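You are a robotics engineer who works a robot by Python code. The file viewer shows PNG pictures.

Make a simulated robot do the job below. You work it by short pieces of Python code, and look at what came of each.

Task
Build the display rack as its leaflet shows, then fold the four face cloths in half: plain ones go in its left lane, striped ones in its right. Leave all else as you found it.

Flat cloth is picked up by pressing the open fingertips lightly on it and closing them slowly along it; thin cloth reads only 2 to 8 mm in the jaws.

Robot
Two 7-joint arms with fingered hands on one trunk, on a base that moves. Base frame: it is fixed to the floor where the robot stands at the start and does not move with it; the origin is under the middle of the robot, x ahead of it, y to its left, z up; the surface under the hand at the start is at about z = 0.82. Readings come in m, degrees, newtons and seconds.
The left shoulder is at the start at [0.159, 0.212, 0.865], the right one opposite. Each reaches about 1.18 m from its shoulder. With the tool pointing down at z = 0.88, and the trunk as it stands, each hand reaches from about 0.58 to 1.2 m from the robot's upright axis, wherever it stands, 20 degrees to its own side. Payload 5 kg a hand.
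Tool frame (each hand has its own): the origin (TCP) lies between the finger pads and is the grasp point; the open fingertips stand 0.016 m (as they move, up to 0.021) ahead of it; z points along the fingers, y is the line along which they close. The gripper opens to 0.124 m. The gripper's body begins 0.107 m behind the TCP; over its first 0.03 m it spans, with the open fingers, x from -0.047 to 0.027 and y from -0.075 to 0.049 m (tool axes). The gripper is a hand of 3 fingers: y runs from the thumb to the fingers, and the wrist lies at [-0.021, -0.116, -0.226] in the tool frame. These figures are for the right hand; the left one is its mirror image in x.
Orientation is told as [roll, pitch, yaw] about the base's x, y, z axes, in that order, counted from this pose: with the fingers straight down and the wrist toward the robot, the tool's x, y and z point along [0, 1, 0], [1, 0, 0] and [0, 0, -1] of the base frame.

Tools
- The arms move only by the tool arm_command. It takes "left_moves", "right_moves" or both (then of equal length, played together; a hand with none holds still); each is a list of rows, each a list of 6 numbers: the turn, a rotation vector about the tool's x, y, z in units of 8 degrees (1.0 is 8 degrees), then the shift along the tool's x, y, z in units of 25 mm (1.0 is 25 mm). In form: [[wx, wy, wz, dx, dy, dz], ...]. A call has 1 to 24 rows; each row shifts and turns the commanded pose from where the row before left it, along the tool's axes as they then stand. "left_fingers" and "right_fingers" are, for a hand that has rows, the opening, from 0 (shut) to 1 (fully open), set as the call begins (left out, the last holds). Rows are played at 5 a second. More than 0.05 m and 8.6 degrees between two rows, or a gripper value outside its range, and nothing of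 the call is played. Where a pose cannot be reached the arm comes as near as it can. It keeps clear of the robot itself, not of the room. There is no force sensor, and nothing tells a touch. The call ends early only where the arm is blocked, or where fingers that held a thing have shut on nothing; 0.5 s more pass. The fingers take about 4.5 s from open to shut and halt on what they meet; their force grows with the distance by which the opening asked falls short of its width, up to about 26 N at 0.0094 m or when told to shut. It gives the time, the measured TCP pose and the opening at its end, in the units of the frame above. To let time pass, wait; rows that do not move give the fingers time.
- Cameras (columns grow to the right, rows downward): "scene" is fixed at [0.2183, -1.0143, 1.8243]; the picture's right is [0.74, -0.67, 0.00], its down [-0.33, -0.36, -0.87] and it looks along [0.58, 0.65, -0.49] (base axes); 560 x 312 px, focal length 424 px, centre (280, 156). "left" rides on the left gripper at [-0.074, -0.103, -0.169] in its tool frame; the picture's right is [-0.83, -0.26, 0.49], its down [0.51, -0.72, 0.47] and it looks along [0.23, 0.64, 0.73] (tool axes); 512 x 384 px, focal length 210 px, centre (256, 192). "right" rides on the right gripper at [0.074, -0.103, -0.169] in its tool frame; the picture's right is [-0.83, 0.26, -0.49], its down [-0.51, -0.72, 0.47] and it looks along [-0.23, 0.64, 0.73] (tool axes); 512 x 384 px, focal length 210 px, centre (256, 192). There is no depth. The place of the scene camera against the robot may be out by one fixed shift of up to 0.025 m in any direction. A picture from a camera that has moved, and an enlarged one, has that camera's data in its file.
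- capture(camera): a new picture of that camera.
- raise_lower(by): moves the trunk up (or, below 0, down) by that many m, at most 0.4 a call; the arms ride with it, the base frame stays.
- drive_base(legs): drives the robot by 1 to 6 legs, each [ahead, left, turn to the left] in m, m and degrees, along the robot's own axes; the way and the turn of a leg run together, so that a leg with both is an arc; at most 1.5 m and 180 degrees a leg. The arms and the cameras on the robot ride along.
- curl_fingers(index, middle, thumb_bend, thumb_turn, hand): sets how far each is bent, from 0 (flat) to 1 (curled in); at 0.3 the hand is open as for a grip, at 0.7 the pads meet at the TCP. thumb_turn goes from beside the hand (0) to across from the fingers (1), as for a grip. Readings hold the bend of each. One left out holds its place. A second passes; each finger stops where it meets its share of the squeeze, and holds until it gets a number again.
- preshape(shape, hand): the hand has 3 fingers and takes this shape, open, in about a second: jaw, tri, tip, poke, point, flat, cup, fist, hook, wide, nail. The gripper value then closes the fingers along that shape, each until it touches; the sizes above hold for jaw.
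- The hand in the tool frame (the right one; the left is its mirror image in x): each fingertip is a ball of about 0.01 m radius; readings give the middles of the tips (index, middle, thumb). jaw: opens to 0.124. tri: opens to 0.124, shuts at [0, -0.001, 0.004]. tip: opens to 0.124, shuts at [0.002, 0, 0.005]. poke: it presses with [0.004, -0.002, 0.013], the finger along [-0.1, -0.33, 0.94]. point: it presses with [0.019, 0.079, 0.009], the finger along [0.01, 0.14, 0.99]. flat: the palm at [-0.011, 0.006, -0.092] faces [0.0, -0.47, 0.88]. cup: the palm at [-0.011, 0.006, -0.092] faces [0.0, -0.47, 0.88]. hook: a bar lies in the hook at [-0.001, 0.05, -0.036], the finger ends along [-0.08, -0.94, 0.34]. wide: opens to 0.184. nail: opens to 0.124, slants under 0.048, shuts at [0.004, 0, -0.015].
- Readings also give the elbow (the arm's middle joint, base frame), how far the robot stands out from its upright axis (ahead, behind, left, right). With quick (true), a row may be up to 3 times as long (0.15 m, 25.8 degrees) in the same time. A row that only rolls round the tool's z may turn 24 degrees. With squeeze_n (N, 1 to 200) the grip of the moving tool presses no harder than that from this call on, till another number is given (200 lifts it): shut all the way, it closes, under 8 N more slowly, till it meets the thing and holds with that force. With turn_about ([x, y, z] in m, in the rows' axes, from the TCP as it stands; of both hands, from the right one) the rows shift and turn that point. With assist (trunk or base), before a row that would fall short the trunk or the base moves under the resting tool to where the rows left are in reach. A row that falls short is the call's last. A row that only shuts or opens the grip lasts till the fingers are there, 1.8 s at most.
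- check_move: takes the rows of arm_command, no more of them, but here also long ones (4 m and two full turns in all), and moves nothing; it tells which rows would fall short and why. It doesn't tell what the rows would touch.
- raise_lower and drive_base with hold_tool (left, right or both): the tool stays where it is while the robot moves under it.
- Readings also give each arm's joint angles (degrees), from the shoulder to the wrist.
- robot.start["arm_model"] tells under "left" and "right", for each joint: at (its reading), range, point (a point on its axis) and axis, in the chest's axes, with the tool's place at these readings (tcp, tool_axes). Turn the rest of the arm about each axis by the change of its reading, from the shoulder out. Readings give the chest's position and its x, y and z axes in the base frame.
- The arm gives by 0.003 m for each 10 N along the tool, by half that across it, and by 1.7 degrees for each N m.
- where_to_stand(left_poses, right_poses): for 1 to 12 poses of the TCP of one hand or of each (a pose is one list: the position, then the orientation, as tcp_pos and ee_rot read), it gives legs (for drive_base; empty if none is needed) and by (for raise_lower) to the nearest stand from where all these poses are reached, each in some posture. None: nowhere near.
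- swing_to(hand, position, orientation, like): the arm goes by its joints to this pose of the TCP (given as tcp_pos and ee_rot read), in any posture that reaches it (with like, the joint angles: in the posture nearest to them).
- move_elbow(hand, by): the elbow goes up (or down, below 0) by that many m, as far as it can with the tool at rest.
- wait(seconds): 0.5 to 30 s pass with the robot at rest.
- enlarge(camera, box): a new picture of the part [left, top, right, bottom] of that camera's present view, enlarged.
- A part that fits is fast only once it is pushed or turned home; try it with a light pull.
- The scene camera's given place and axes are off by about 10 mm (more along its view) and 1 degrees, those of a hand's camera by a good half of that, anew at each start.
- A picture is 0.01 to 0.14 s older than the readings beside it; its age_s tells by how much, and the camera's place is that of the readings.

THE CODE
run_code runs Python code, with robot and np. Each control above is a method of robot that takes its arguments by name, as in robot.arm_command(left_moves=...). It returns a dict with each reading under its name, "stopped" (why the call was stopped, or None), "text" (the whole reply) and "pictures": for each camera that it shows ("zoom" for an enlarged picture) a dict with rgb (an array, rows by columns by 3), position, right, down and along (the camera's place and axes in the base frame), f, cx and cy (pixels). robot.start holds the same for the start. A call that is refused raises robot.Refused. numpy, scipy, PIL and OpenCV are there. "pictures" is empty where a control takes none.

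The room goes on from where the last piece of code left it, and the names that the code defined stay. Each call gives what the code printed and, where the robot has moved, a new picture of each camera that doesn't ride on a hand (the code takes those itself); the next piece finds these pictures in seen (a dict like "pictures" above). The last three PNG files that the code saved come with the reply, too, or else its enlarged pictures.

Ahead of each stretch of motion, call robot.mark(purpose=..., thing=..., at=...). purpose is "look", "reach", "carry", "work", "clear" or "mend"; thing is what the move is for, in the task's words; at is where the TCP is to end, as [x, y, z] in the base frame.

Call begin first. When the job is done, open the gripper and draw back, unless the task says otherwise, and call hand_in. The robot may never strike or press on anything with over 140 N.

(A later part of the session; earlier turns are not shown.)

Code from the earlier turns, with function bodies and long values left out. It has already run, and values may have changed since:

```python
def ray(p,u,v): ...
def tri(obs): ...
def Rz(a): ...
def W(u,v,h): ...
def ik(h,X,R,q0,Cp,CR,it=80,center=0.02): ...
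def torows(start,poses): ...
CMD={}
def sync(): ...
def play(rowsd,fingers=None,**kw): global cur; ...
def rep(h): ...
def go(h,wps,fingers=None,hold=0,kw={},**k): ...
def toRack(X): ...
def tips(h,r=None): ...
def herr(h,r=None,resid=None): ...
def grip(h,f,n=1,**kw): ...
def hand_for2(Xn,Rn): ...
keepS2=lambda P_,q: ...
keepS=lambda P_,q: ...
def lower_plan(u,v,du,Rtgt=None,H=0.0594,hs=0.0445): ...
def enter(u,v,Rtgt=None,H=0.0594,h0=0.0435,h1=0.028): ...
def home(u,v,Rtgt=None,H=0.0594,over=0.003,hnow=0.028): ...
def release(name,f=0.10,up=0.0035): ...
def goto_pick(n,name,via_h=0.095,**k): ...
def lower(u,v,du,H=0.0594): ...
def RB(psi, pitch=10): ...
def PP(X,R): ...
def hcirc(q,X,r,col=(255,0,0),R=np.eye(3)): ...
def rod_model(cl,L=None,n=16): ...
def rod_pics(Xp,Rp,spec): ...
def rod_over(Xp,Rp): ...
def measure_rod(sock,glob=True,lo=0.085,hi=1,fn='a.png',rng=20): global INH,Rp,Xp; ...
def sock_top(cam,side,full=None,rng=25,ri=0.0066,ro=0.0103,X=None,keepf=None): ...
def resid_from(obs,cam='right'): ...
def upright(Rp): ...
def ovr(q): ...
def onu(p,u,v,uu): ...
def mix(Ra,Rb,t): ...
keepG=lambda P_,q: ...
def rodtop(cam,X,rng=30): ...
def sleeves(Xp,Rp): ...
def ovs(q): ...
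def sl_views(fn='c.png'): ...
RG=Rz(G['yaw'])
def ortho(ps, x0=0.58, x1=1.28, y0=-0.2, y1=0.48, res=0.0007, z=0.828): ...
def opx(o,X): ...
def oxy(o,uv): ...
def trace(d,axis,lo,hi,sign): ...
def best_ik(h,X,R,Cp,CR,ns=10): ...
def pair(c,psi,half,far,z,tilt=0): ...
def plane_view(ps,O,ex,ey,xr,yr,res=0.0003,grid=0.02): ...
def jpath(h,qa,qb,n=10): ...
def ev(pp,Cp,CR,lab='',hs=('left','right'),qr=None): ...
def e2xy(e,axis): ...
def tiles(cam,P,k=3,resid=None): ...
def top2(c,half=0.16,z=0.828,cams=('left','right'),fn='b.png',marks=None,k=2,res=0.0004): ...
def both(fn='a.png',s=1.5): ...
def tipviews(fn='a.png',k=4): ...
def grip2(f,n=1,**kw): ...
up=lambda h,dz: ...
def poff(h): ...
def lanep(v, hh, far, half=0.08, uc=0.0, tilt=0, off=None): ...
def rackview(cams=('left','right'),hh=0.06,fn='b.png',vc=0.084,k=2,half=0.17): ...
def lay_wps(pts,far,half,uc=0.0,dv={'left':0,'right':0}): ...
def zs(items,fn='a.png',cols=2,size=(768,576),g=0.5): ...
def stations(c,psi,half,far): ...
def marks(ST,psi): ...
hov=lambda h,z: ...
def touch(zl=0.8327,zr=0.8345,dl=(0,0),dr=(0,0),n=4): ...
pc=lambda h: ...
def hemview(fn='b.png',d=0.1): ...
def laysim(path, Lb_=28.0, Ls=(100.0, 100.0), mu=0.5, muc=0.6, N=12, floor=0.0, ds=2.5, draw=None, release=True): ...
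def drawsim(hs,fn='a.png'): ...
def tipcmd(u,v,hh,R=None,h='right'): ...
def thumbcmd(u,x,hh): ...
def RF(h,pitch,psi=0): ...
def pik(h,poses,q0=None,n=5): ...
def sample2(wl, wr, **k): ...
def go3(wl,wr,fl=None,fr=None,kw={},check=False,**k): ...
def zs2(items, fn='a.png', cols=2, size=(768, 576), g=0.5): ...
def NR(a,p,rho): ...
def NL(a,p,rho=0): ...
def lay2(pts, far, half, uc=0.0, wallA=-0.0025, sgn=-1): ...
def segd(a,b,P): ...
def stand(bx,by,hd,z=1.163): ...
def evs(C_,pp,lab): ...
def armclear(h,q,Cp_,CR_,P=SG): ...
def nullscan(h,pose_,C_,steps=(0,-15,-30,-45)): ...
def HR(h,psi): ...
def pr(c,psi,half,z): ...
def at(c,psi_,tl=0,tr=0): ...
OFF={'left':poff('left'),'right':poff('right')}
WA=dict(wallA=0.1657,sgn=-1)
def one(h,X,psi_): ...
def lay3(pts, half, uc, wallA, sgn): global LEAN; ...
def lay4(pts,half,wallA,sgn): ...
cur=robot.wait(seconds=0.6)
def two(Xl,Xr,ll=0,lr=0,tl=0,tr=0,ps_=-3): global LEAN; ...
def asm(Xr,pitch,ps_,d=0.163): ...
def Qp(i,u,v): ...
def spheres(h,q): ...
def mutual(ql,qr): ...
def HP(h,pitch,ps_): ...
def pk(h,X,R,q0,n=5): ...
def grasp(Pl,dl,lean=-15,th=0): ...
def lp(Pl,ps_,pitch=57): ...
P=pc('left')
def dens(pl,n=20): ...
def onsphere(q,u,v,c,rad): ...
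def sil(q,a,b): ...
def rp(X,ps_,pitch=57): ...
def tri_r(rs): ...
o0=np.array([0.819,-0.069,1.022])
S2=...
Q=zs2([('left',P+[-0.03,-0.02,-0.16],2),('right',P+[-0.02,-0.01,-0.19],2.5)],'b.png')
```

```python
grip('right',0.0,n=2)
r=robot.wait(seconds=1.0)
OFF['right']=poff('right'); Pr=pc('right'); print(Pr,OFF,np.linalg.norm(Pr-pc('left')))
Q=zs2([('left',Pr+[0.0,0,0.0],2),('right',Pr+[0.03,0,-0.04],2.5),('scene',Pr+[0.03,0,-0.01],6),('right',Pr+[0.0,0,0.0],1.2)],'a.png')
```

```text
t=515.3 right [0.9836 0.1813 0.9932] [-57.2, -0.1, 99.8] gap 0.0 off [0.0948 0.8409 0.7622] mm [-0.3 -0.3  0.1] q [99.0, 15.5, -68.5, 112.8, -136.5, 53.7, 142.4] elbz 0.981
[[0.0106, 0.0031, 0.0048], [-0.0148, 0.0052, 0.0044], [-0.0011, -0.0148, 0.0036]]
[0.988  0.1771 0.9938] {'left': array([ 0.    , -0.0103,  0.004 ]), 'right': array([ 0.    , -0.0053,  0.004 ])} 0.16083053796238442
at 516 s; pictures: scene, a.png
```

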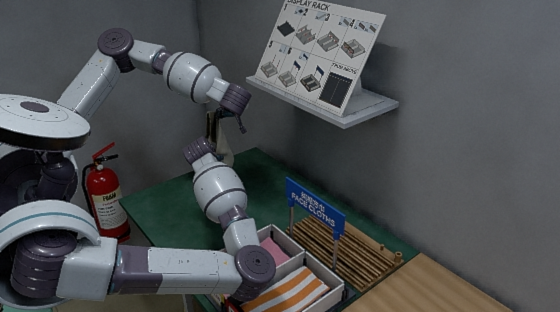

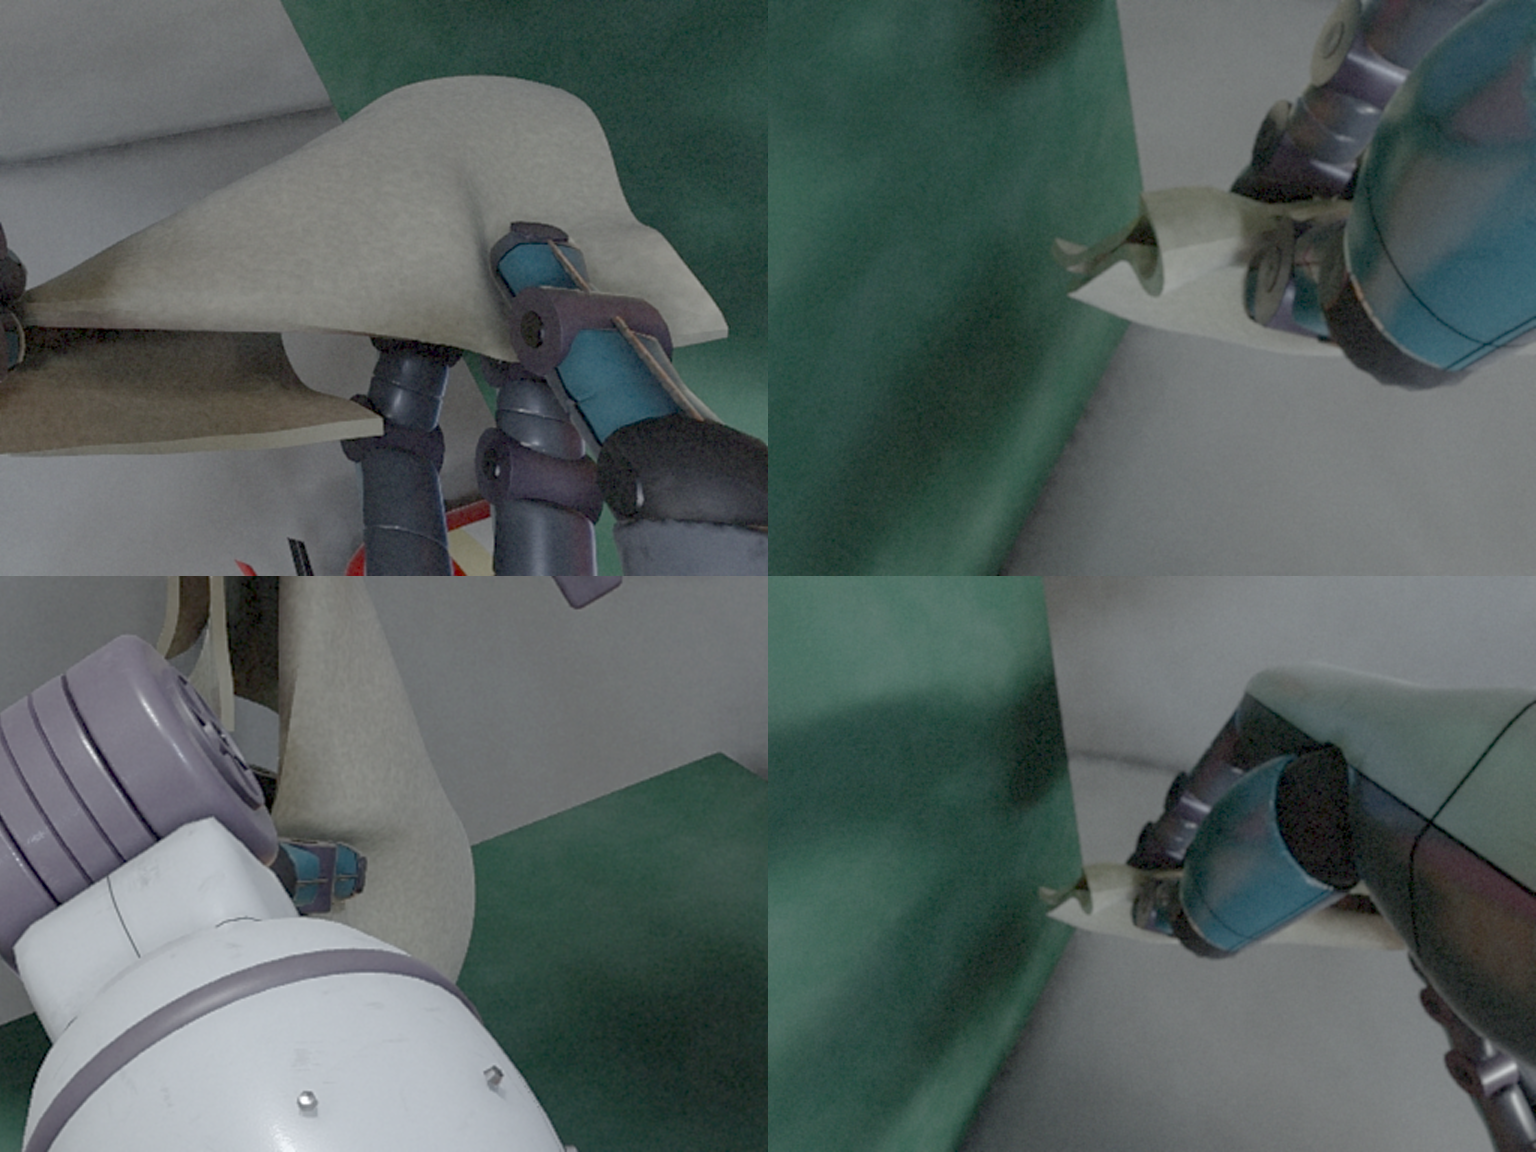

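```python
def cfg(Xr,gam,az,psl,pl,psr,pr_,d=0.159):
    ax=Rz(np.radians(az))@np.array([np.cos(np.radians(gam)),0,np.sin(np.radians(gam))]); o=[]
    for h,X,R in(('left',np.array(Xr)+d*ax,HP('left',pl,psl)),('right',np.array(Xr),HP('right',pr_,psr))):
        o.append((X-R@OFF[h]-herr(h)[1][:3],R))
    return o
half=0.080
LEAN={'left':10,'right':-15}; SD=0
el_,er_=lay2([(-100,146,0,15)],'left',half,**WA)
cf=[cfg((0.97,0.16,1.005),62,30,92,44,15,53),cfg((0.945,0.135,1.02),48,24,68,32,20,46),cfg((0.91,0.095,1.03),34,18,42,26,18,32),cfg((0.84,0.025,1.025),16,8,15,18,8,8)]
wl=[c[0] for c in cf]+el_; wr=[c[1] for c in cf]+er_
sync(); Cp=np.array(cur['chest position']); CR=np.array(cur['chest axes']).T
ps=sample2(wl,wr,step=0.03,ang=6.5); ql=np.array(cur['left_joint angles']); qr=np.array(cur['right_joint angles'])
for (Xl,Rl),(Xr,Rr) in zip(ps['left'],ps['right']):
    ql,e1,m1,el1=ik('left',Xl,Rl,ql,Cp,CR,it=22,center=0.002); qr,e2,m2,el2=ik('right',Xr,Rr,qr,Cp,CR,it=22,center=0.002)
    dd=np.linalg.norm(Xl+Rl@OFF['left']+herr('left')[1][:3]-Xr-Rr@OFF['right']-herr('right')[1][:3])
    print(Xr.round(3),f'd{dd*1000:.0f} L e{e1*1000:.0f} m{m1.min():.0f}@{m1.argmin()+1} R e{e2*1000:.0f} m{m2.min():.0f}@{m2.argmin()+1}',qr.round().astype(int).tolist(),el2.round(2),round(mutual(ql,qr),3),round(armclear('left',ql,Cp,CR),3),round(armclear('right',qr,Cp,CR),3))
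go3(wl,wr,check=True,step=0.03,ang=6.5)
```

```text
[0.982 0.179 0.994] d160 L e0 m1@6 R e0 m29@5 [99, 16, -68, 113, -135, 54, 141] [ 0.71 -0.36  0.98] 0.067 0.2 0.155
[0.977 0.175 0.997] d159 L e0 m4@6 R e0 m31@4 [99, 16, -67, 113, -132, 54, 139] [ 0.71 -0.37  0.98] 0.057 0.208 0.15
[0.971 0.169 1.001] d158 L e0 m8@6 R e0 m31@4 [100, 17, -67, 113, -127, 54, 137] [ 0.71 -0.38  0.99] 0.045 0.222 0.144
[0.965 0.163 1.005] d158 L e0 m9@1 R e0 m30@4 [100, 18, -66, 114, -123, 54, 135] [ 0.71 -0.38  0.99] 0.035 0.236 0.139
[0.959 0.157 1.009] d158 L e0 m10@1 R e0 m30@4 [101, 19, -66, 114, -119, 55, 133] [ 0.7  -0.39  1.  ] 0.027 0.251 0.135
[0.953 0.151 1.012] d158 L e0 m11@1 R e0 m30@4 [102, 20, -65, 114, -115, 55, 132] [ 0.7  -0.4   1.01] 0.022 0.266 0.132
[0.947 0.145 1.016] d158 L e0 m13@1 R e0 m30@4 [102, 20, -65, 114, -112, 56, 131] [ 0.7  -0.4   1.01] 0.023 0.282 0.129
[0.941 0.139 1.019] d158 L e0 m14@1 R e0 m30@4 [103, 21, -64, 114, -109, 58, 130] [ 0.7  -0.41  1.02] 0.028 0.296 0.127
[0.934 0.131 1.022] d158 L e0 m16@1 R e0 m30@4 [104, 21, -64, 114, -106, 60, 130] [ 0.7  -0.41  1.02] 0.032 0.309 0.126
[0.926 0.122 1.025] d158 L e0 m18@1 R e0 m30@4 [105, 22, -63, 114, -103, 62, 131] [ 0.7  -0.41  1.03] 0.033 0.306 0.127
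[0.918 0.113 1.027] d158 L e0 m20@1 R e0 m30@4 [105, 22, -63, 114, -100, 64, 133] [ 0.7  -0.42  1.04] 0.034 0.299 0.127
[0.909 0.102 1.029] d158 L e0 m22@1 R e0 m30@4 [106, 23, -62, 114, -98, 66, 135] [ 0.7  -0.42  1.04] 0.038 0.29 0.128
[0.897 0.09  1.03 ] d157 L e0 m23@1 R e0 m30@4 [107, 23, -62, 114, -95, 69, 138] [ 0.7  -0.43  1.05] 0.042 0.277 0.13
[0.883 0.075 1.029] d157 L e0 m25@1 R e0 m30@4 [107, 24, -62, 114, -92, 71, 141] [ 0.7  -0.43  1.06] 0.042 0.261 0.133
[0.868 0.06  1.028] d157 L e0 m27@1 R e0 m27@7 [108, 25, -62, 114, -89, 74, 145] [ 0.69 -0.44  1.06] 0.043 0.243 0.137
[0.853 0.045 1.027] d157 L e0 m28@4 R e0 m24@7 [108, 27, -62, 115, -86, 75, 148] [ 0.69 -0.45  1.06] 0.046 0.226 0.138
[0.837 0.03  1.024] d158 L e0 m28@4 R e0 m21@7 [108, 28, -61, 115, -82, 76, 151] [ 0.68 -0.46  1.06] 0.049 0.208 0.141
[0.821 0.015 1.019] d158 L e0 m27@4 R e0 m19@7 [107, 31, -61, 116, -79, 76, 153] [ 0.67 -0.48  1.06] 0.044 0.19 0.145
[0.804 0.001 1.012] d157 L e0 m27@4 R e0 m18@7 [105, 34, -60, 118, -76, 75, 154] [ 0.65 -0.5   1.05] 0.039 0.173 0.15
[ 0.787 -0.013  1.006] d157 L e0 m26@4 R e0 m18@7 [102, 37, -59, 119, -73, 74, 154] [ 0.63 -0.51  1.04] 0.036 0.158 0.141
[ 0.77  -0.027  0.999] d158 L e0 m26@4 R e0 m17@7 [100, 40, -58, 120, -70, 72, 155] [ 0.6  -0.53  1.03] 0.032 0.145 0.129
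[ 0.754 -0.041  0.992] d159 L e0 m26@4 R e0 m17@7 [98, 43, -58, 122, -66, 71, 155] [ 0.58 -0.55  1.02] 0.03 0.135 0.125
[ 0.742 -0.051  0.987] d160 L e0 m26@4 R e0 m18@7 [96, 45, -57, 122, -64, 69, 154] [ 0.56 -0.56  1.01] 0.028 0.13 0.125
[ 0.737 -0.056  0.985] d160 L e0 m26@4 R e0 m18@7 [96, 46, -58, 123, -62, 69, 154] [ 0.55 -0.56  1.01] 0.027 0.128 0.125
24 every row is in reach
left fingertips at the last pose, as now bent (base frame): [[0.887, -0.075, 0.981], [0.91, -0.075, 0.985], [0.897, -0.06, 0.983]]
right fingertips at the last pose, as now bent (base frame): [[0.725, -0.05, 0.983], [0.749, -0.049, 0.977], [0.735, -0.069, 0.976]]
at 516 s; pictures: scene
```

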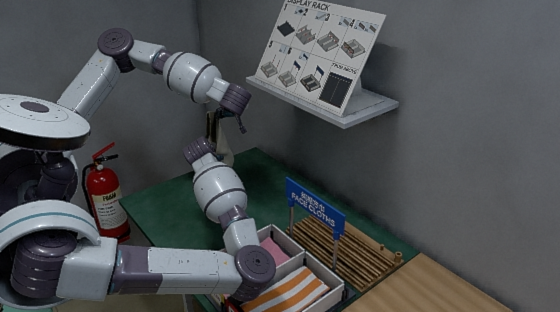

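```python
cf=[cfg((0.97,0.16,1.005),60,30,94,40,16,54),cfg((0.945,0.135,1.02),45,24,70,28,22,48),cfg((0.91,0.095,1.03),32,18,42,24,18,32),cfg((0.84,0.025,1.025),16,8,15,18,8,8)]
wl=[c[0] for c in cf]+el_; wr=[c[1] for c in cf]+er_
robot.mark(purpose='mend',thing='cream face cloth',at=list(np.round(el_[0][0],3)))
go3(wl,wr,step=0.03,ang=6.5)
r=robot.wait(seconds=1.0)
Pl,Pr=pc('left'),pc('right'); print(Pl,Pr,np.linalg.norm(Pl-Pr))
Q=zs2([('left',(Pl+Pr)/2+[0,0,-0.07],1.3),('right',(Pl+Pr)/2+[0,0,-0.07],1.3),('scene',(Pl+Pr)/2+[0,0,-0.07],4),('right',Pr+[-0.03,0,-0.08],3)],'a.png')
```

```text
t=521.6 left [ 0.8948 -0.0776  0.9869] [10.1, -0.8, -92.9] gap 0.0 off [ 0.7923 -0.5539  0.9337] mm [-0.  -0.1  0.3] q [134.4, 46.1, -96.9, 118.4, 95.3, -48.7, -11.9] elbz 1.225
t=521.6 right [ 0.737  -0.0557  0.9844] [15.0, -16.0, 86.6] gap 0.0 off [ 0.3376 -0.1478 -0.6163] mm [ 0.2 -0.1 -0.1] q [96.1, 46.6, -58.3, 122.7, -62.2, 68.2, 153.5] elbz 1.017
[ 0.8958 -0.0681  0.9833] [ 0.7361 -0.0594  0.9802] 0.16001475403313245
at 523 s; pictures: scene, a.png
```

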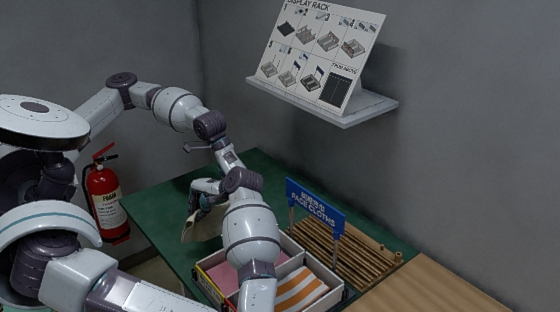

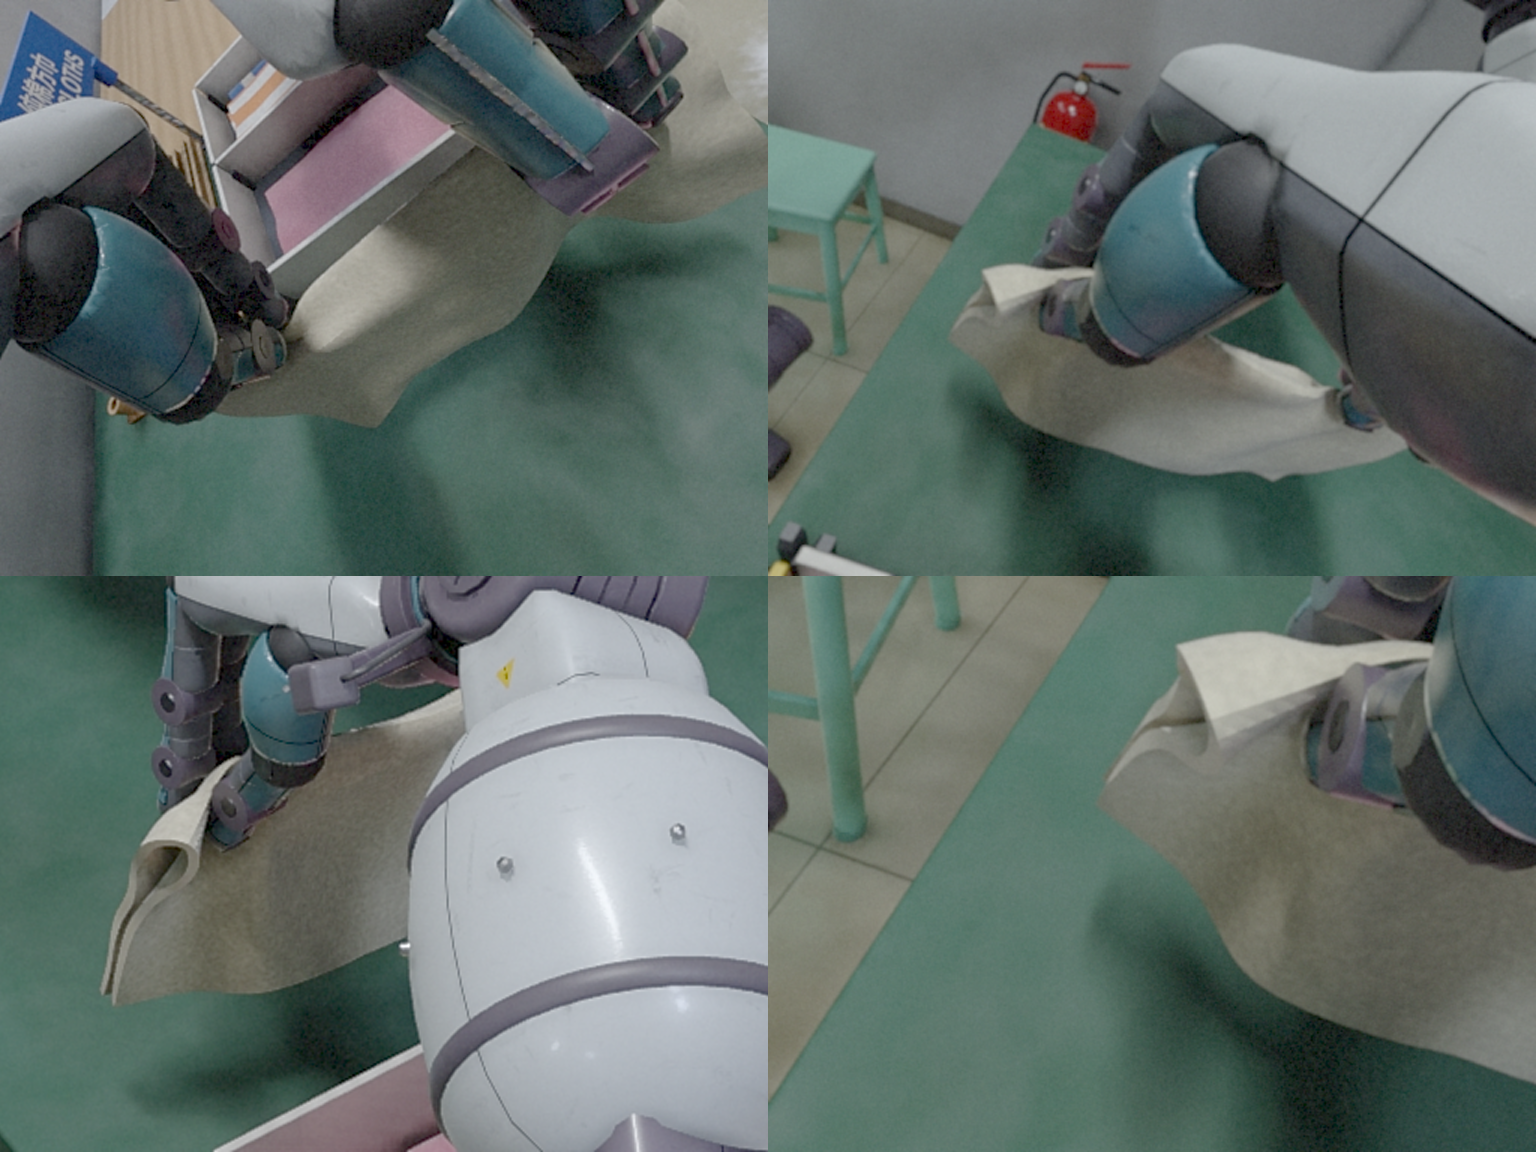

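```python
print('near',tri([(Q[2],115,1003),(Q[3],1099,800)]),tri([(Q[2],103,993),(Q[3],1105,783)]))
print('nearfold',tri([(Q[2],150,840),(Q[3],1180,645)]))
Q=zs2([('left',Pl+[0.03,0,-0.09],3),('right',Pl+[0.03,0,-0.09],5),('left',(Pl+Pr)/2+[-0.03,0,-0.1],2),('right',(Pl+Pr)/2+[0,0,-0.1],2.2)],'a.png')
```

```text
near (array([ 0.6866, -0.0398,  0.89  ]), [1.545504682030358e-05, 1.5455046820389353e-05]) (array([ 0.6857, -0.0337,  0.8913]), [0.001293383825852909, 0.0012933838258531848])
nearfold (array([ 0.6982, -0.072 ,  0.9938]), [7.777000933595009e-05, 7.777000933634993e-05])
at 523 s; pictures: a.png
```

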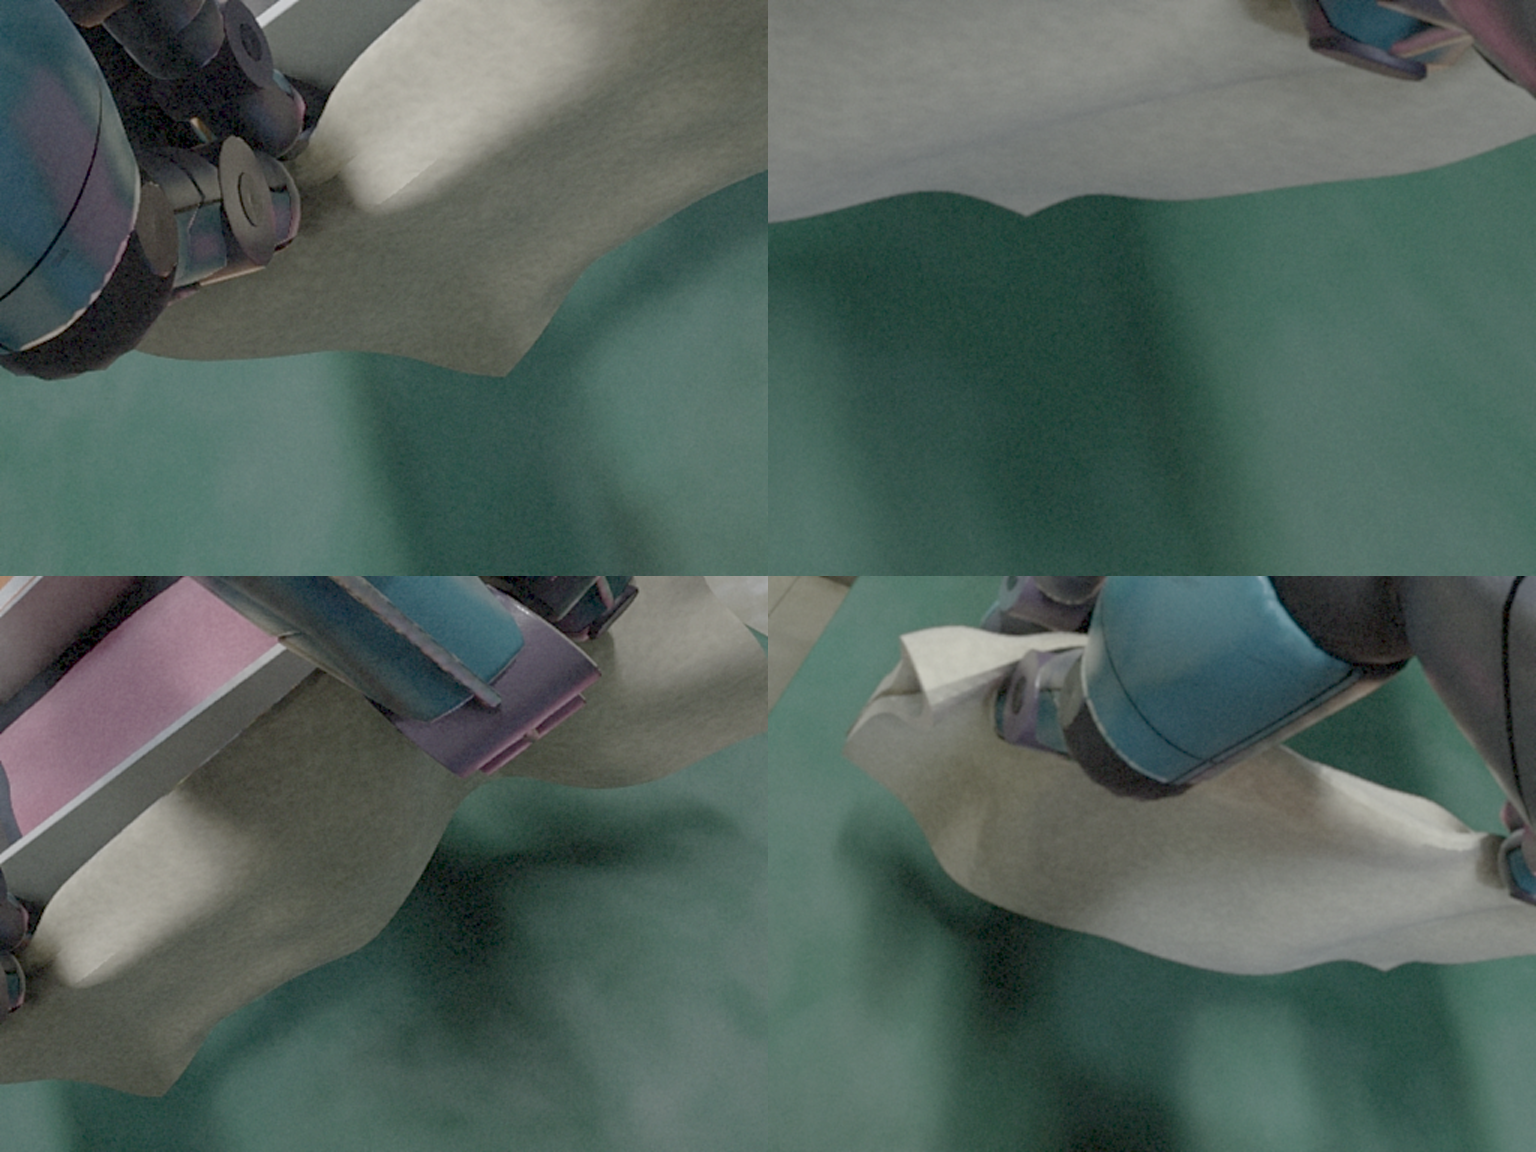

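```python
X,e=tri([(Q[0],505,377),(Q[1],1027,216)]); print(X,e,np.linalg.norm(X-Pl))
print(onsphere(Q[0],505,377,Pl,0.12),onsphere(Q[1],1027,216,Pl,0.116))
print(toRack(X),toRack(np.array([0.6866,-0.04,0.89])),toRack(Pl),toRack(Pr))
```

```text
[ 0.9236 -0.0438  0.8618] [0.006562953835159463, 0.006562953835159564] 0.1269928417928905
([array([0.834, 0.008, 1.052]), array([ 0.914, -0.039,  0.868])], np.float64(0.01063)) ([array([ 0.803, -0.131,  1.014]), array([ 0.923, -0.05 ,  0.872])], np.float64(0.01026))
[0.1069 0.291  0.0251] [-0.13    0.2821  0.0534] [0.0805 0.2653 0.1467] [-0.0795  0.2654  0.1436]
at 523 s; pictures: none, as the robot has not moved
```

```python
pts=[((-42,123,0,11),(-42,116,20,-17)),((10,102,4,11),(4,96,20,-15)),((50,83,6,10),(41,79,18,-12)),((85,68,5,9),(73,66,15,-11)),((108,59,4,9),(92,57,13,-10))]
wl,wr=lay3(pts,half,0.002,**WA)
Cp=np.array(cur['chest position']); CR=np.array(cur['chest axes']).T
ps=sample2(wl,wr,step=0.018,blend=0.02); ql=np.array(cur['left_joint angles']); qr=np.array(cur['right_joint angles'])
for (Xl,Rl),(Xr,Rr) in zip(ps['left'],ps['right']):
    ql,e1,m1,el1=ik('left',Xl,Rl,ql,Cp,CR,it=22,center=0.002); qr,e2,m2,el2=ik('right',Xr,Rr,qr,Cp,CR,it=22,center=0.002)
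    dd=np.linalg.norm(Xl+Rl@OFF['left']+herr('left')[1][:3]-Xr-Rr@OFF['right']-herr('right')[1][:3])
    print(Xr.round(3),f'd{dd*1000:.0f} L e{e1*1000:.0f} m{m1.min():.0f}@{m1.argmin()+1} R e{e2*1000:.0f} m{m2.min():.0f}@{m2.argmin()+1}',qr.round().astype(int).tolist(),el2.round(2),round(mutual(ql,qr),3),round(armclear('left',ql,Cp,CR),3),round(armclear('right',qr,Cp,CR),3))
go3(wl,wr,check=True,step=0.018,blend=0.02)
```

```text
[ 0.737 -0.06   0.983] d160 L e0 m26@4 R e0 m20@7 [96, 47, -59, 122, -61, 68, 152] [ 0.55 -0.57  1.02] 0.027 0.124 0.123
[ 0.736 -0.071  0.977] d160 L e0 m26@4 R e0 m22@4 [95, 49, -58, 122, -60, 68, 150] [ 0.54 -0.58  1.02] 0.027 0.116 0.119
[ 0.736 -0.087  0.97 ] d160 L e0 m27@4 R e0 m23@4 [94, 51, -58, 121, -58, 68, 146] [ 0.52 -0.58  1.01] 0.026 0.105 0.114
[ 0.736 -0.103  0.962] d160 L e0 m28@4 R e0 m23@4 [92, 52, -58, 121, -55, 68, 143] [ 0.51 -0.59  1.01] 0.026 0.094 0.109
[ 0.735 -0.118  0.955] d160 L e0 m29@4 R e0 m24@4 [91, 54, -57, 120, -54, 69, 140] [ 0.49 -0.6   1.01] 0.025 0.084 0.108
[ 0.734 -0.133  0.949] d160 L e0 m30@4 R e0 m24@4 [90, 56, -57, 120, -53, 69, 138] [ 0.48 -0.6   1.01] 0.025 0.076 0.109
[ 0.734 -0.147  0.943] d160 L e0 m31@4 R e0 m25@4 [89, 57, -57, 119, -52, 69, 135] [ 0.47 -0.61  1.02] 0.024 0.07 0.111
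[ 0.733 -0.161  0.936] d160 L e0 m33@4 R e0 m25@4 [89, 59, -57, 119, -52, 70, 133] [ 0.46 -0.62  1.02] 0.025 0.066 0.114
[ 0.732 -0.176  0.93 ] d160 L e0 m35@4 R e0 m25@4 [88, 61, -57, 119, -52, 70, 131] [ 0.44 -0.62  1.02] 0.026 0.064 0.118
[ 0.731 -0.19   0.923] d160 L e0 m37@4 R e0 m25@4 [88, 62, -57, 119, -53, 70, 130] [ 0.43 -0.63  1.03] 0.028 0.063 0.122
[ 0.73  -0.205  0.917] d160 L e0 m38@4 R e0 m25@4 [87, 64, -57, 119, -53, 70, 128] [ 0.42 -0.63  1.03] 0.029 0.062 0.125
[ 0.729 -0.219  0.91 ] d160 L e0 m40@4 R e0 m25@4 [87, 65, -57, 119, -54, 71, 127] [ 0.41 -0.63  1.04] 0.03 0.062 0.127
[ 0.729 -0.233  0.904] d161 L e0 m42@4 R e0 m26@4 [87, 66, -57, 118, -54, 72, 126] [ 0.41 -0.64  1.04] 0.031 0.06 0.13
[ 0.728 -0.243  0.9  ] d161 L e0 m42@2 R e0 m26@4 [87, 67, -57, 118, -55, 72, 125] [ 0.4  -0.64  1.05] 0.032 0.057 0.132
[ 0.728 -0.247  0.898] d161 L e0 m42@2 R e0 m26@4 [87, 67, -58, 118, -55, 72, 125] [ 0.4  -0.64  1.05] 0.032 0.055 0.133
15 every row is in reach
left fingertips at the last pose, as now bent (base frame): [[0.879, -0.284, 0.895], [0.902, -0.285, 0.898], [0.888, -0.269, 0.897]]
right fingertips at the last pose, as now bent (base frame): [[0.716, -0.242, 0.894], [0.741, -0.241, 0.89], [0.726, -0.26, 0.889]]
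at 523 s; pictures: scene
```

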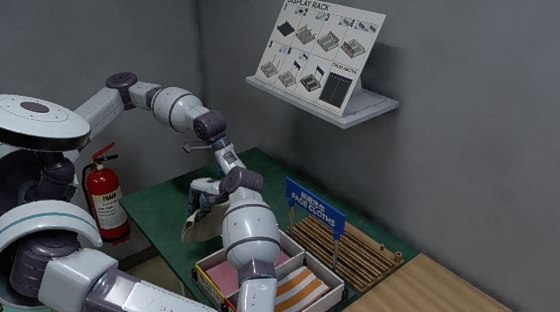

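```python
robot.mark(purpose='carry',thing='cream face cloth',at=list(np.round(wl[-1][0],3)))
go3(wl,wr,step=0.018,blend=0.02)
Pl,Pr=pc('left'),pc('right'); print(toRack(Pl),toRack(Pr))
rackview(hh=0.025,vc=0.084)
Q=zs2([('left',W(0.02,0.11,0.03),1.5),('right',W(-0.03,0.10,0.03),1.3),('scene',W(-0.03,0.1,0.04),5),('left',W(-0.1,0.12,0.03),3)],'a.png')
```

```text
t=526.8 left [ 0.8867 -0.2869  0.8995] [8.8, 3.2, -92.9] gap 0.0 off [ 1.5491 -1.6465  0.9815] mm [0.  0.2 0.3] q [129.4, 18.1, -100.9, 100.4, 85.1, -46.5, 1.3] elbz 1.2041
t=526.8 right [ 0.7274 -0.247   0.8964] [10.1, -13.9, 86.8] gap 0.0 off [-0.4474 -0.0458 -1.333 ] mm [0.1 0.1 0. ] q [82.9, 66.0, -52.3, 118.1, -56.6, 73.8, 126.1] elbz 1.032
[0.0833 0.0561 0.0601] [-0.0782  0.0735  0.0557]
at 527 s; pictures: scene, b.png, a.png
```

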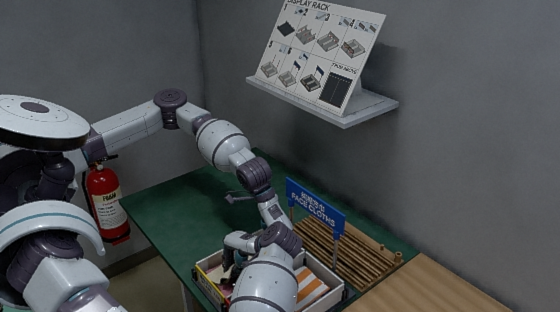

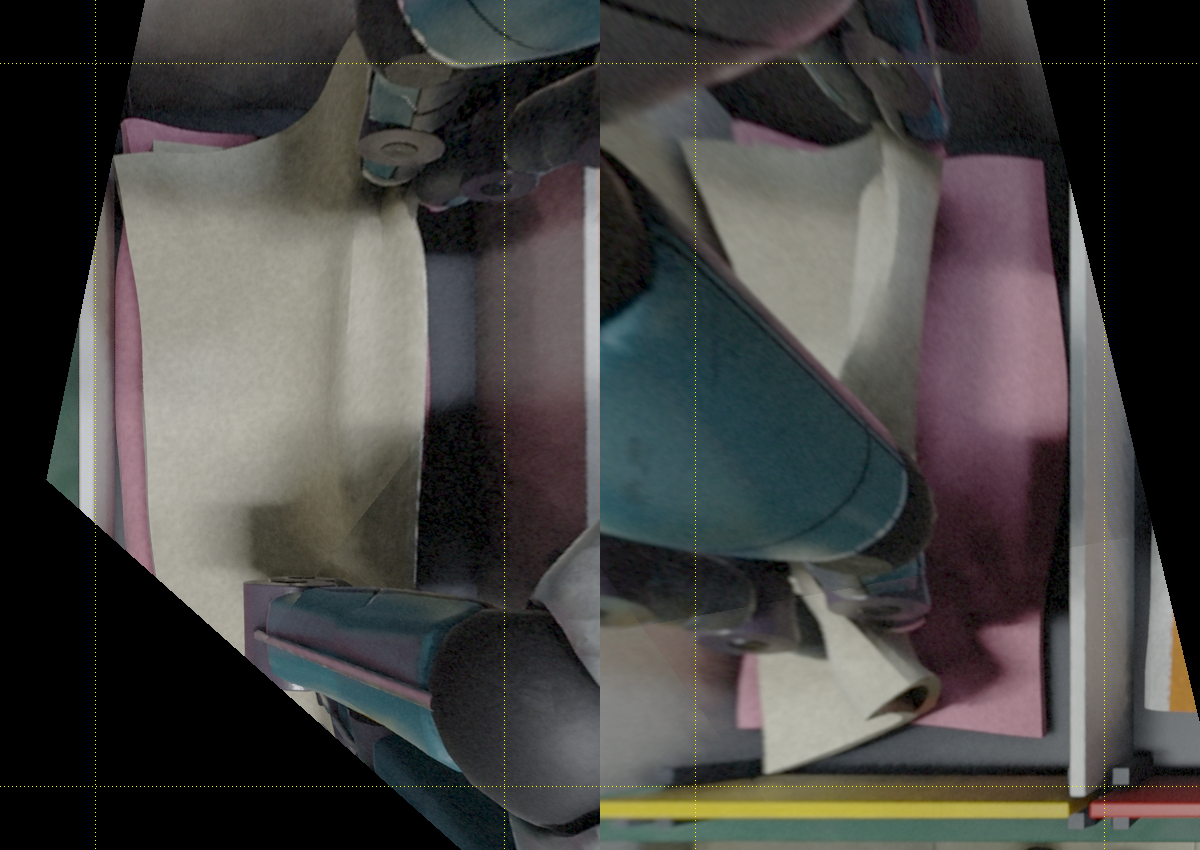

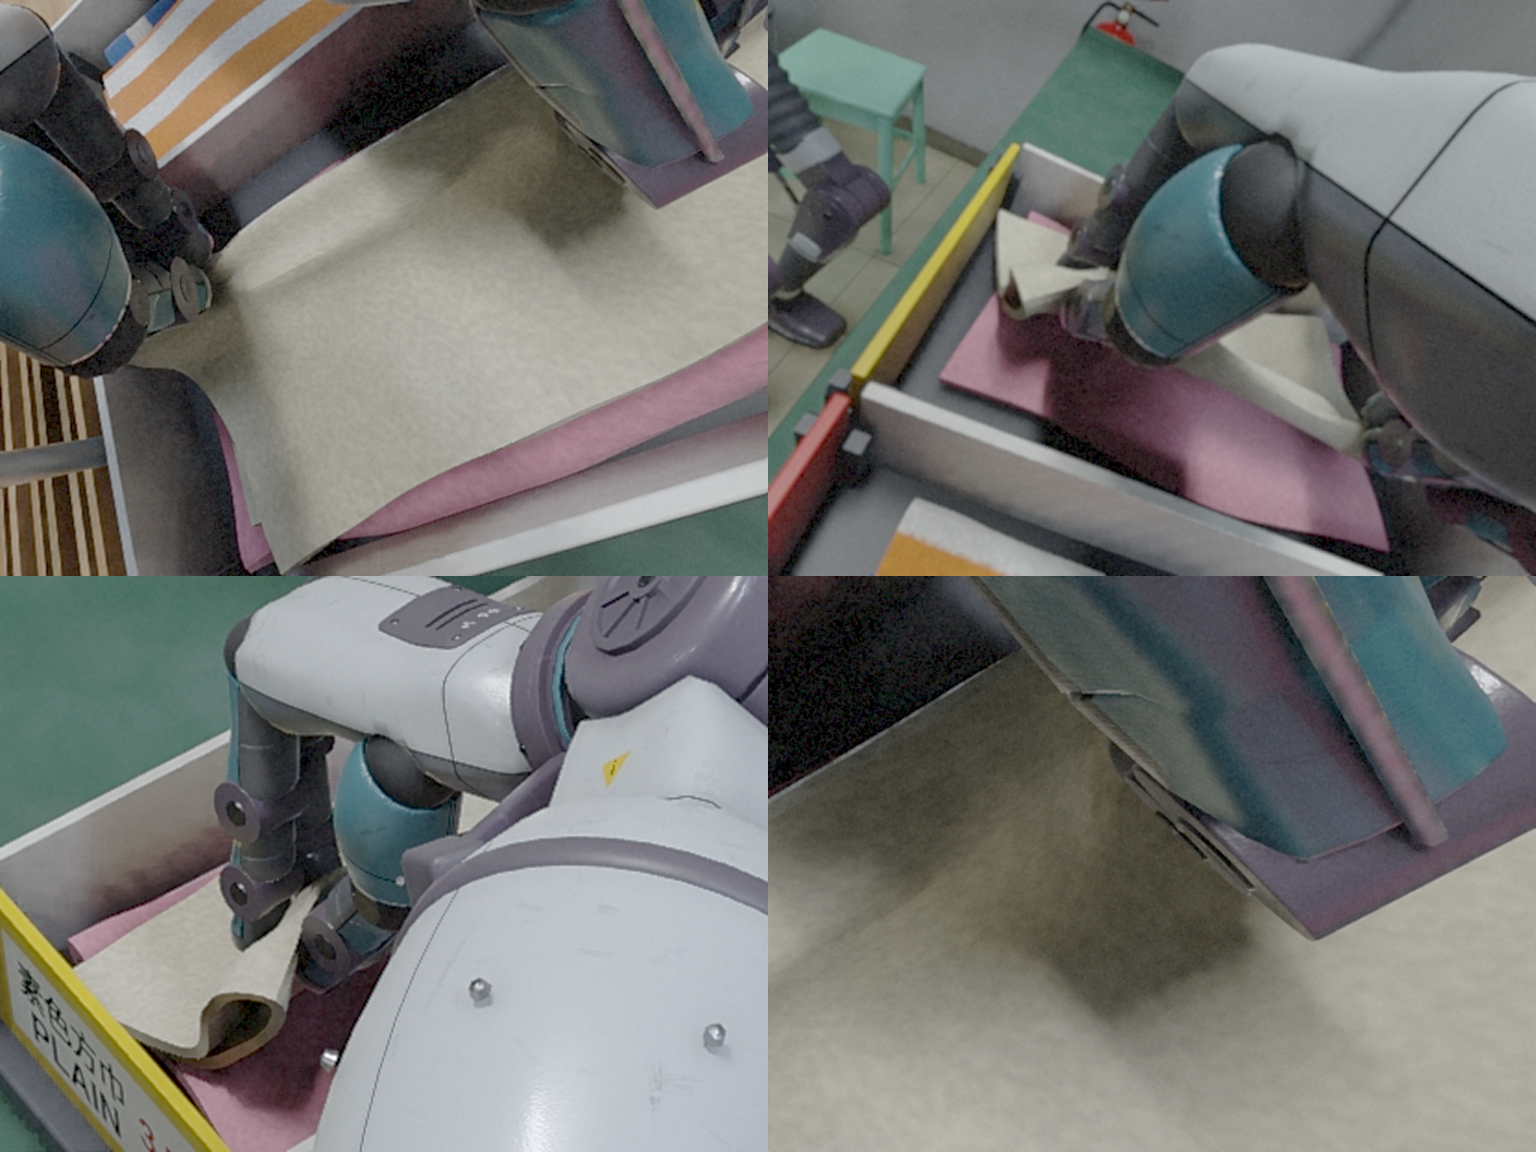

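```python
wl,wr=lay3([((119,48,3,9),(106,46,11,-10))],half,0.005,**WA)
robot.mark(purpose='carry',thing='cream face cloth',at=list(np.round(wl[-1][0],3)))
go3(wl,wr,step=0.009,blend=0.02)
Pl,Pr=pc('left'),pc('right'); print(toRack(Pl),toRack(Pr))
for h in('left','right'): print(h,[toRack(t).round(4).tolist() for t in tips(h)])
rackview(hh=0.025,vc=0.084)
Q=zs2([('left',W(0.07,0.05,0.05),2),('right',W(-0.05,0.06,0.04),1.6)],'a.png')
```

```text
t=527.9 left [ 0.8889 -0.2977  0.8884] [8.7, 2.5, -92.8] gap 0.0 off [ 1.1015 -1.4094  0.771 ] mm [0.3 0.3 0.4] q [128.1, 17.1, -101.0, 99.0, 84.1, -45.5, 1.4] elbz 1.194
t=527.9 right [ 0.7298 -0.2611  0.885 ] [10.3, -12.0, 86.8] gap 0.0 off [-0.011  -0.3108 -1.5311] mm [0.2 0.3 0.1] q [82.8, 66.2, -52.9, 116.9, -58.0, 75.1, 125.4] elbz 1.032
[0.0861 0.0454 0.0488] [-0.075   0.0594  0.0445]
left [[0.0772, 0.0373, 0.0484], [0.1001, 0.0369, 0.0508], [0.0859, 0.0529, 0.0498]]
right [[-0.0854, 0.0684, 0.0456], [-0.0611, 0.0701, 0.0426], [-0.0738, 0.0513, 0.0409]]
at 528 s; pictures: scene, b.png, a.png
```

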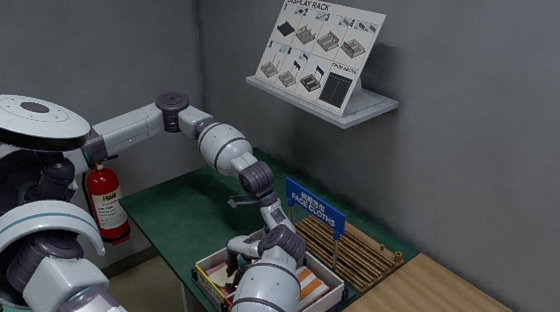

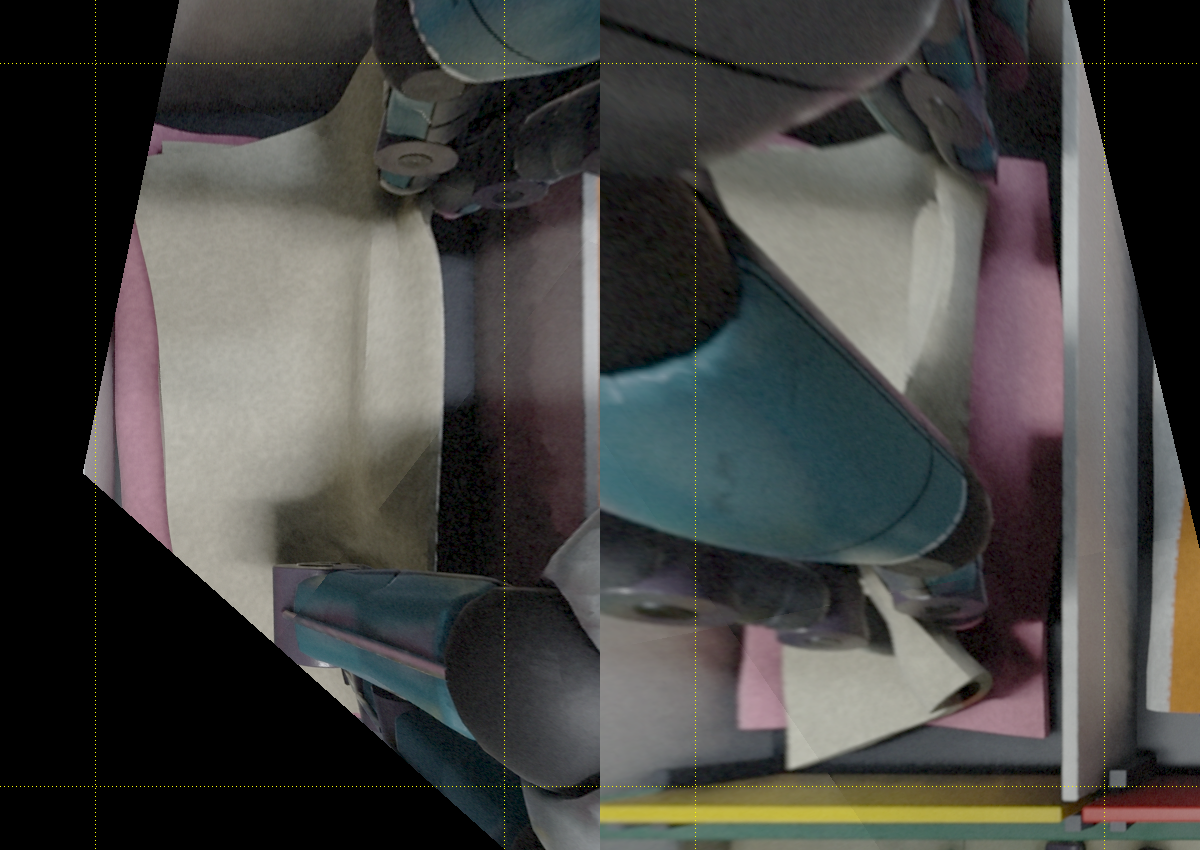

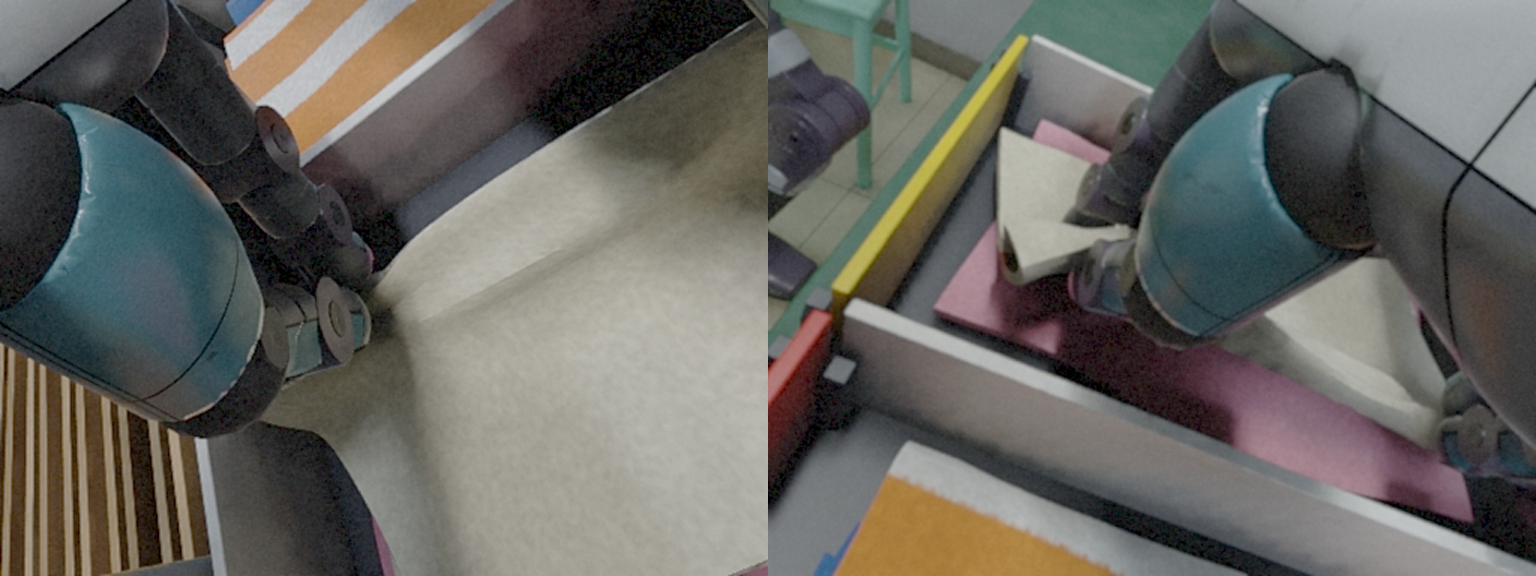

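```python
robot.mark(purpose='clear',thing='cream face cloth',at=list(np.round(CMD['left'][0]+[0,0.006,0.15],3)))
Vv=RG[:,1]
L0,R0=CMD['left'],CMD['right']
psl=[(L0[0]+Vv*0.006*min(1,k/3),L0[1]) for k in range(1,8)]
ok=play({'left':torows(L0,psl),'right':[[0]*6]*7},{'left':0.17,'right':0.29}); CMD['left']=psl[-1]; rep('left'); rep('right')
Q=zs2([('left',W(0.07,0.05,0.05),2),('right',W(-0.05,0.06,0.04),1.6)],'a.png')
```

```text
t=529.4 left [ 0.8911 -0.2886  0.8885] [9.0, 2.3, -92.7] gap 0.021 off [2.979  1.6992 0.871 ] mm [ 0.1 -0.   0.5] q [128.1, 18.2, -101.0, 100.0, 83.6, -45.3, 1.4] elbz 1.1939
t=529.4 right [ 0.7285 -0.2601  0.8849] [10.3, -11.8, 86.8] gap 0.0375 off [-1.311   0.6892 -1.6311] mm [0.  0.3 0.1] q [82.8, 66.3, -52.9, 117.1, -58.1, 75.0, 125.6] elbz 1.0329
at 529 s; pictures: scene, a.png
```

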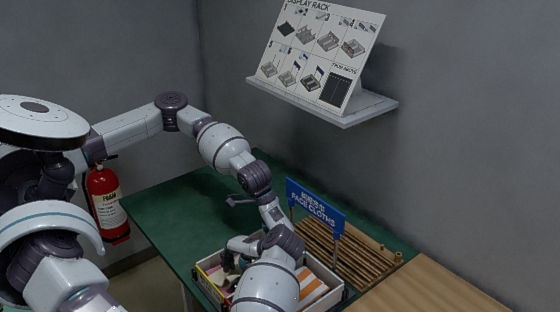

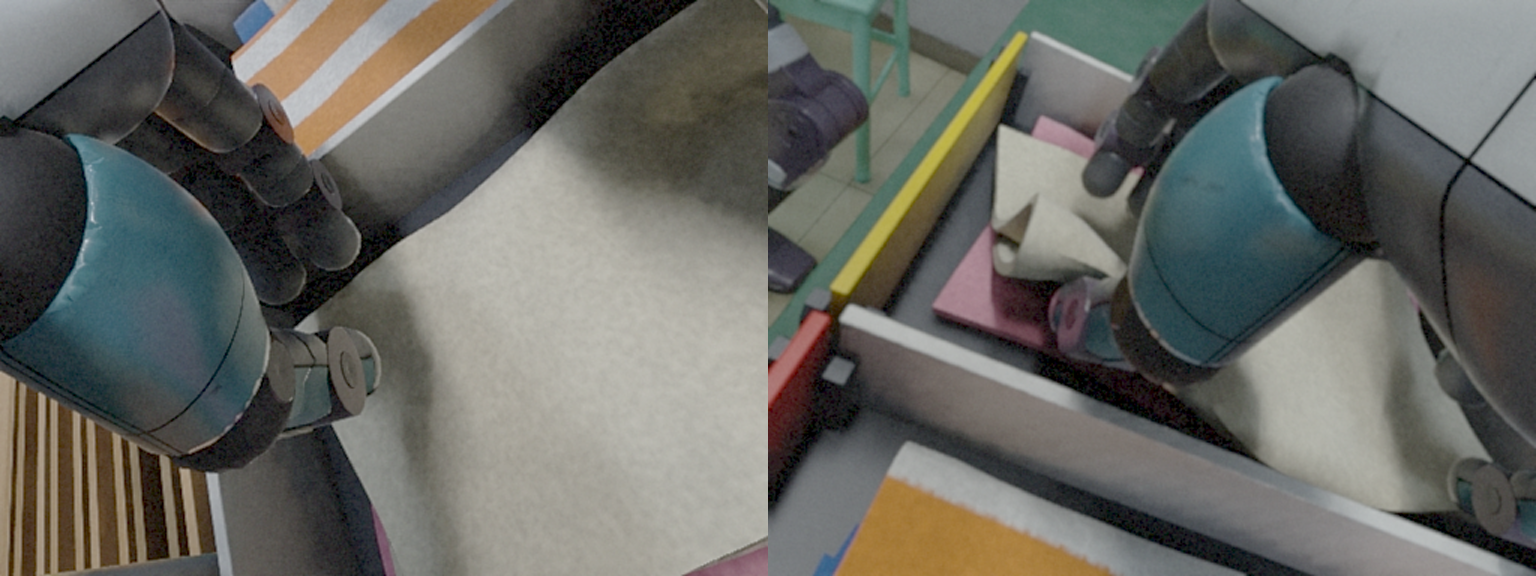

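```python
Q=zs2([('right',W(-0.1,0.06,0.04),3.5),('scene',W(-0.1,0.07,0.04),6),('left',W(-0.07,0.05,0.04),3),('right',W(0.0,0.05,0.03),2.5)],'a.png')
print([toRack(t).round(4).tolist() for t in tips('right')])
```

```text
[[-0.0846, 0.0915, 0.0499], [-0.0625, 0.093, 0.0465], [-0.0771, 0.0368, 0.0384]]
at 529 s; pictures: a.png
```

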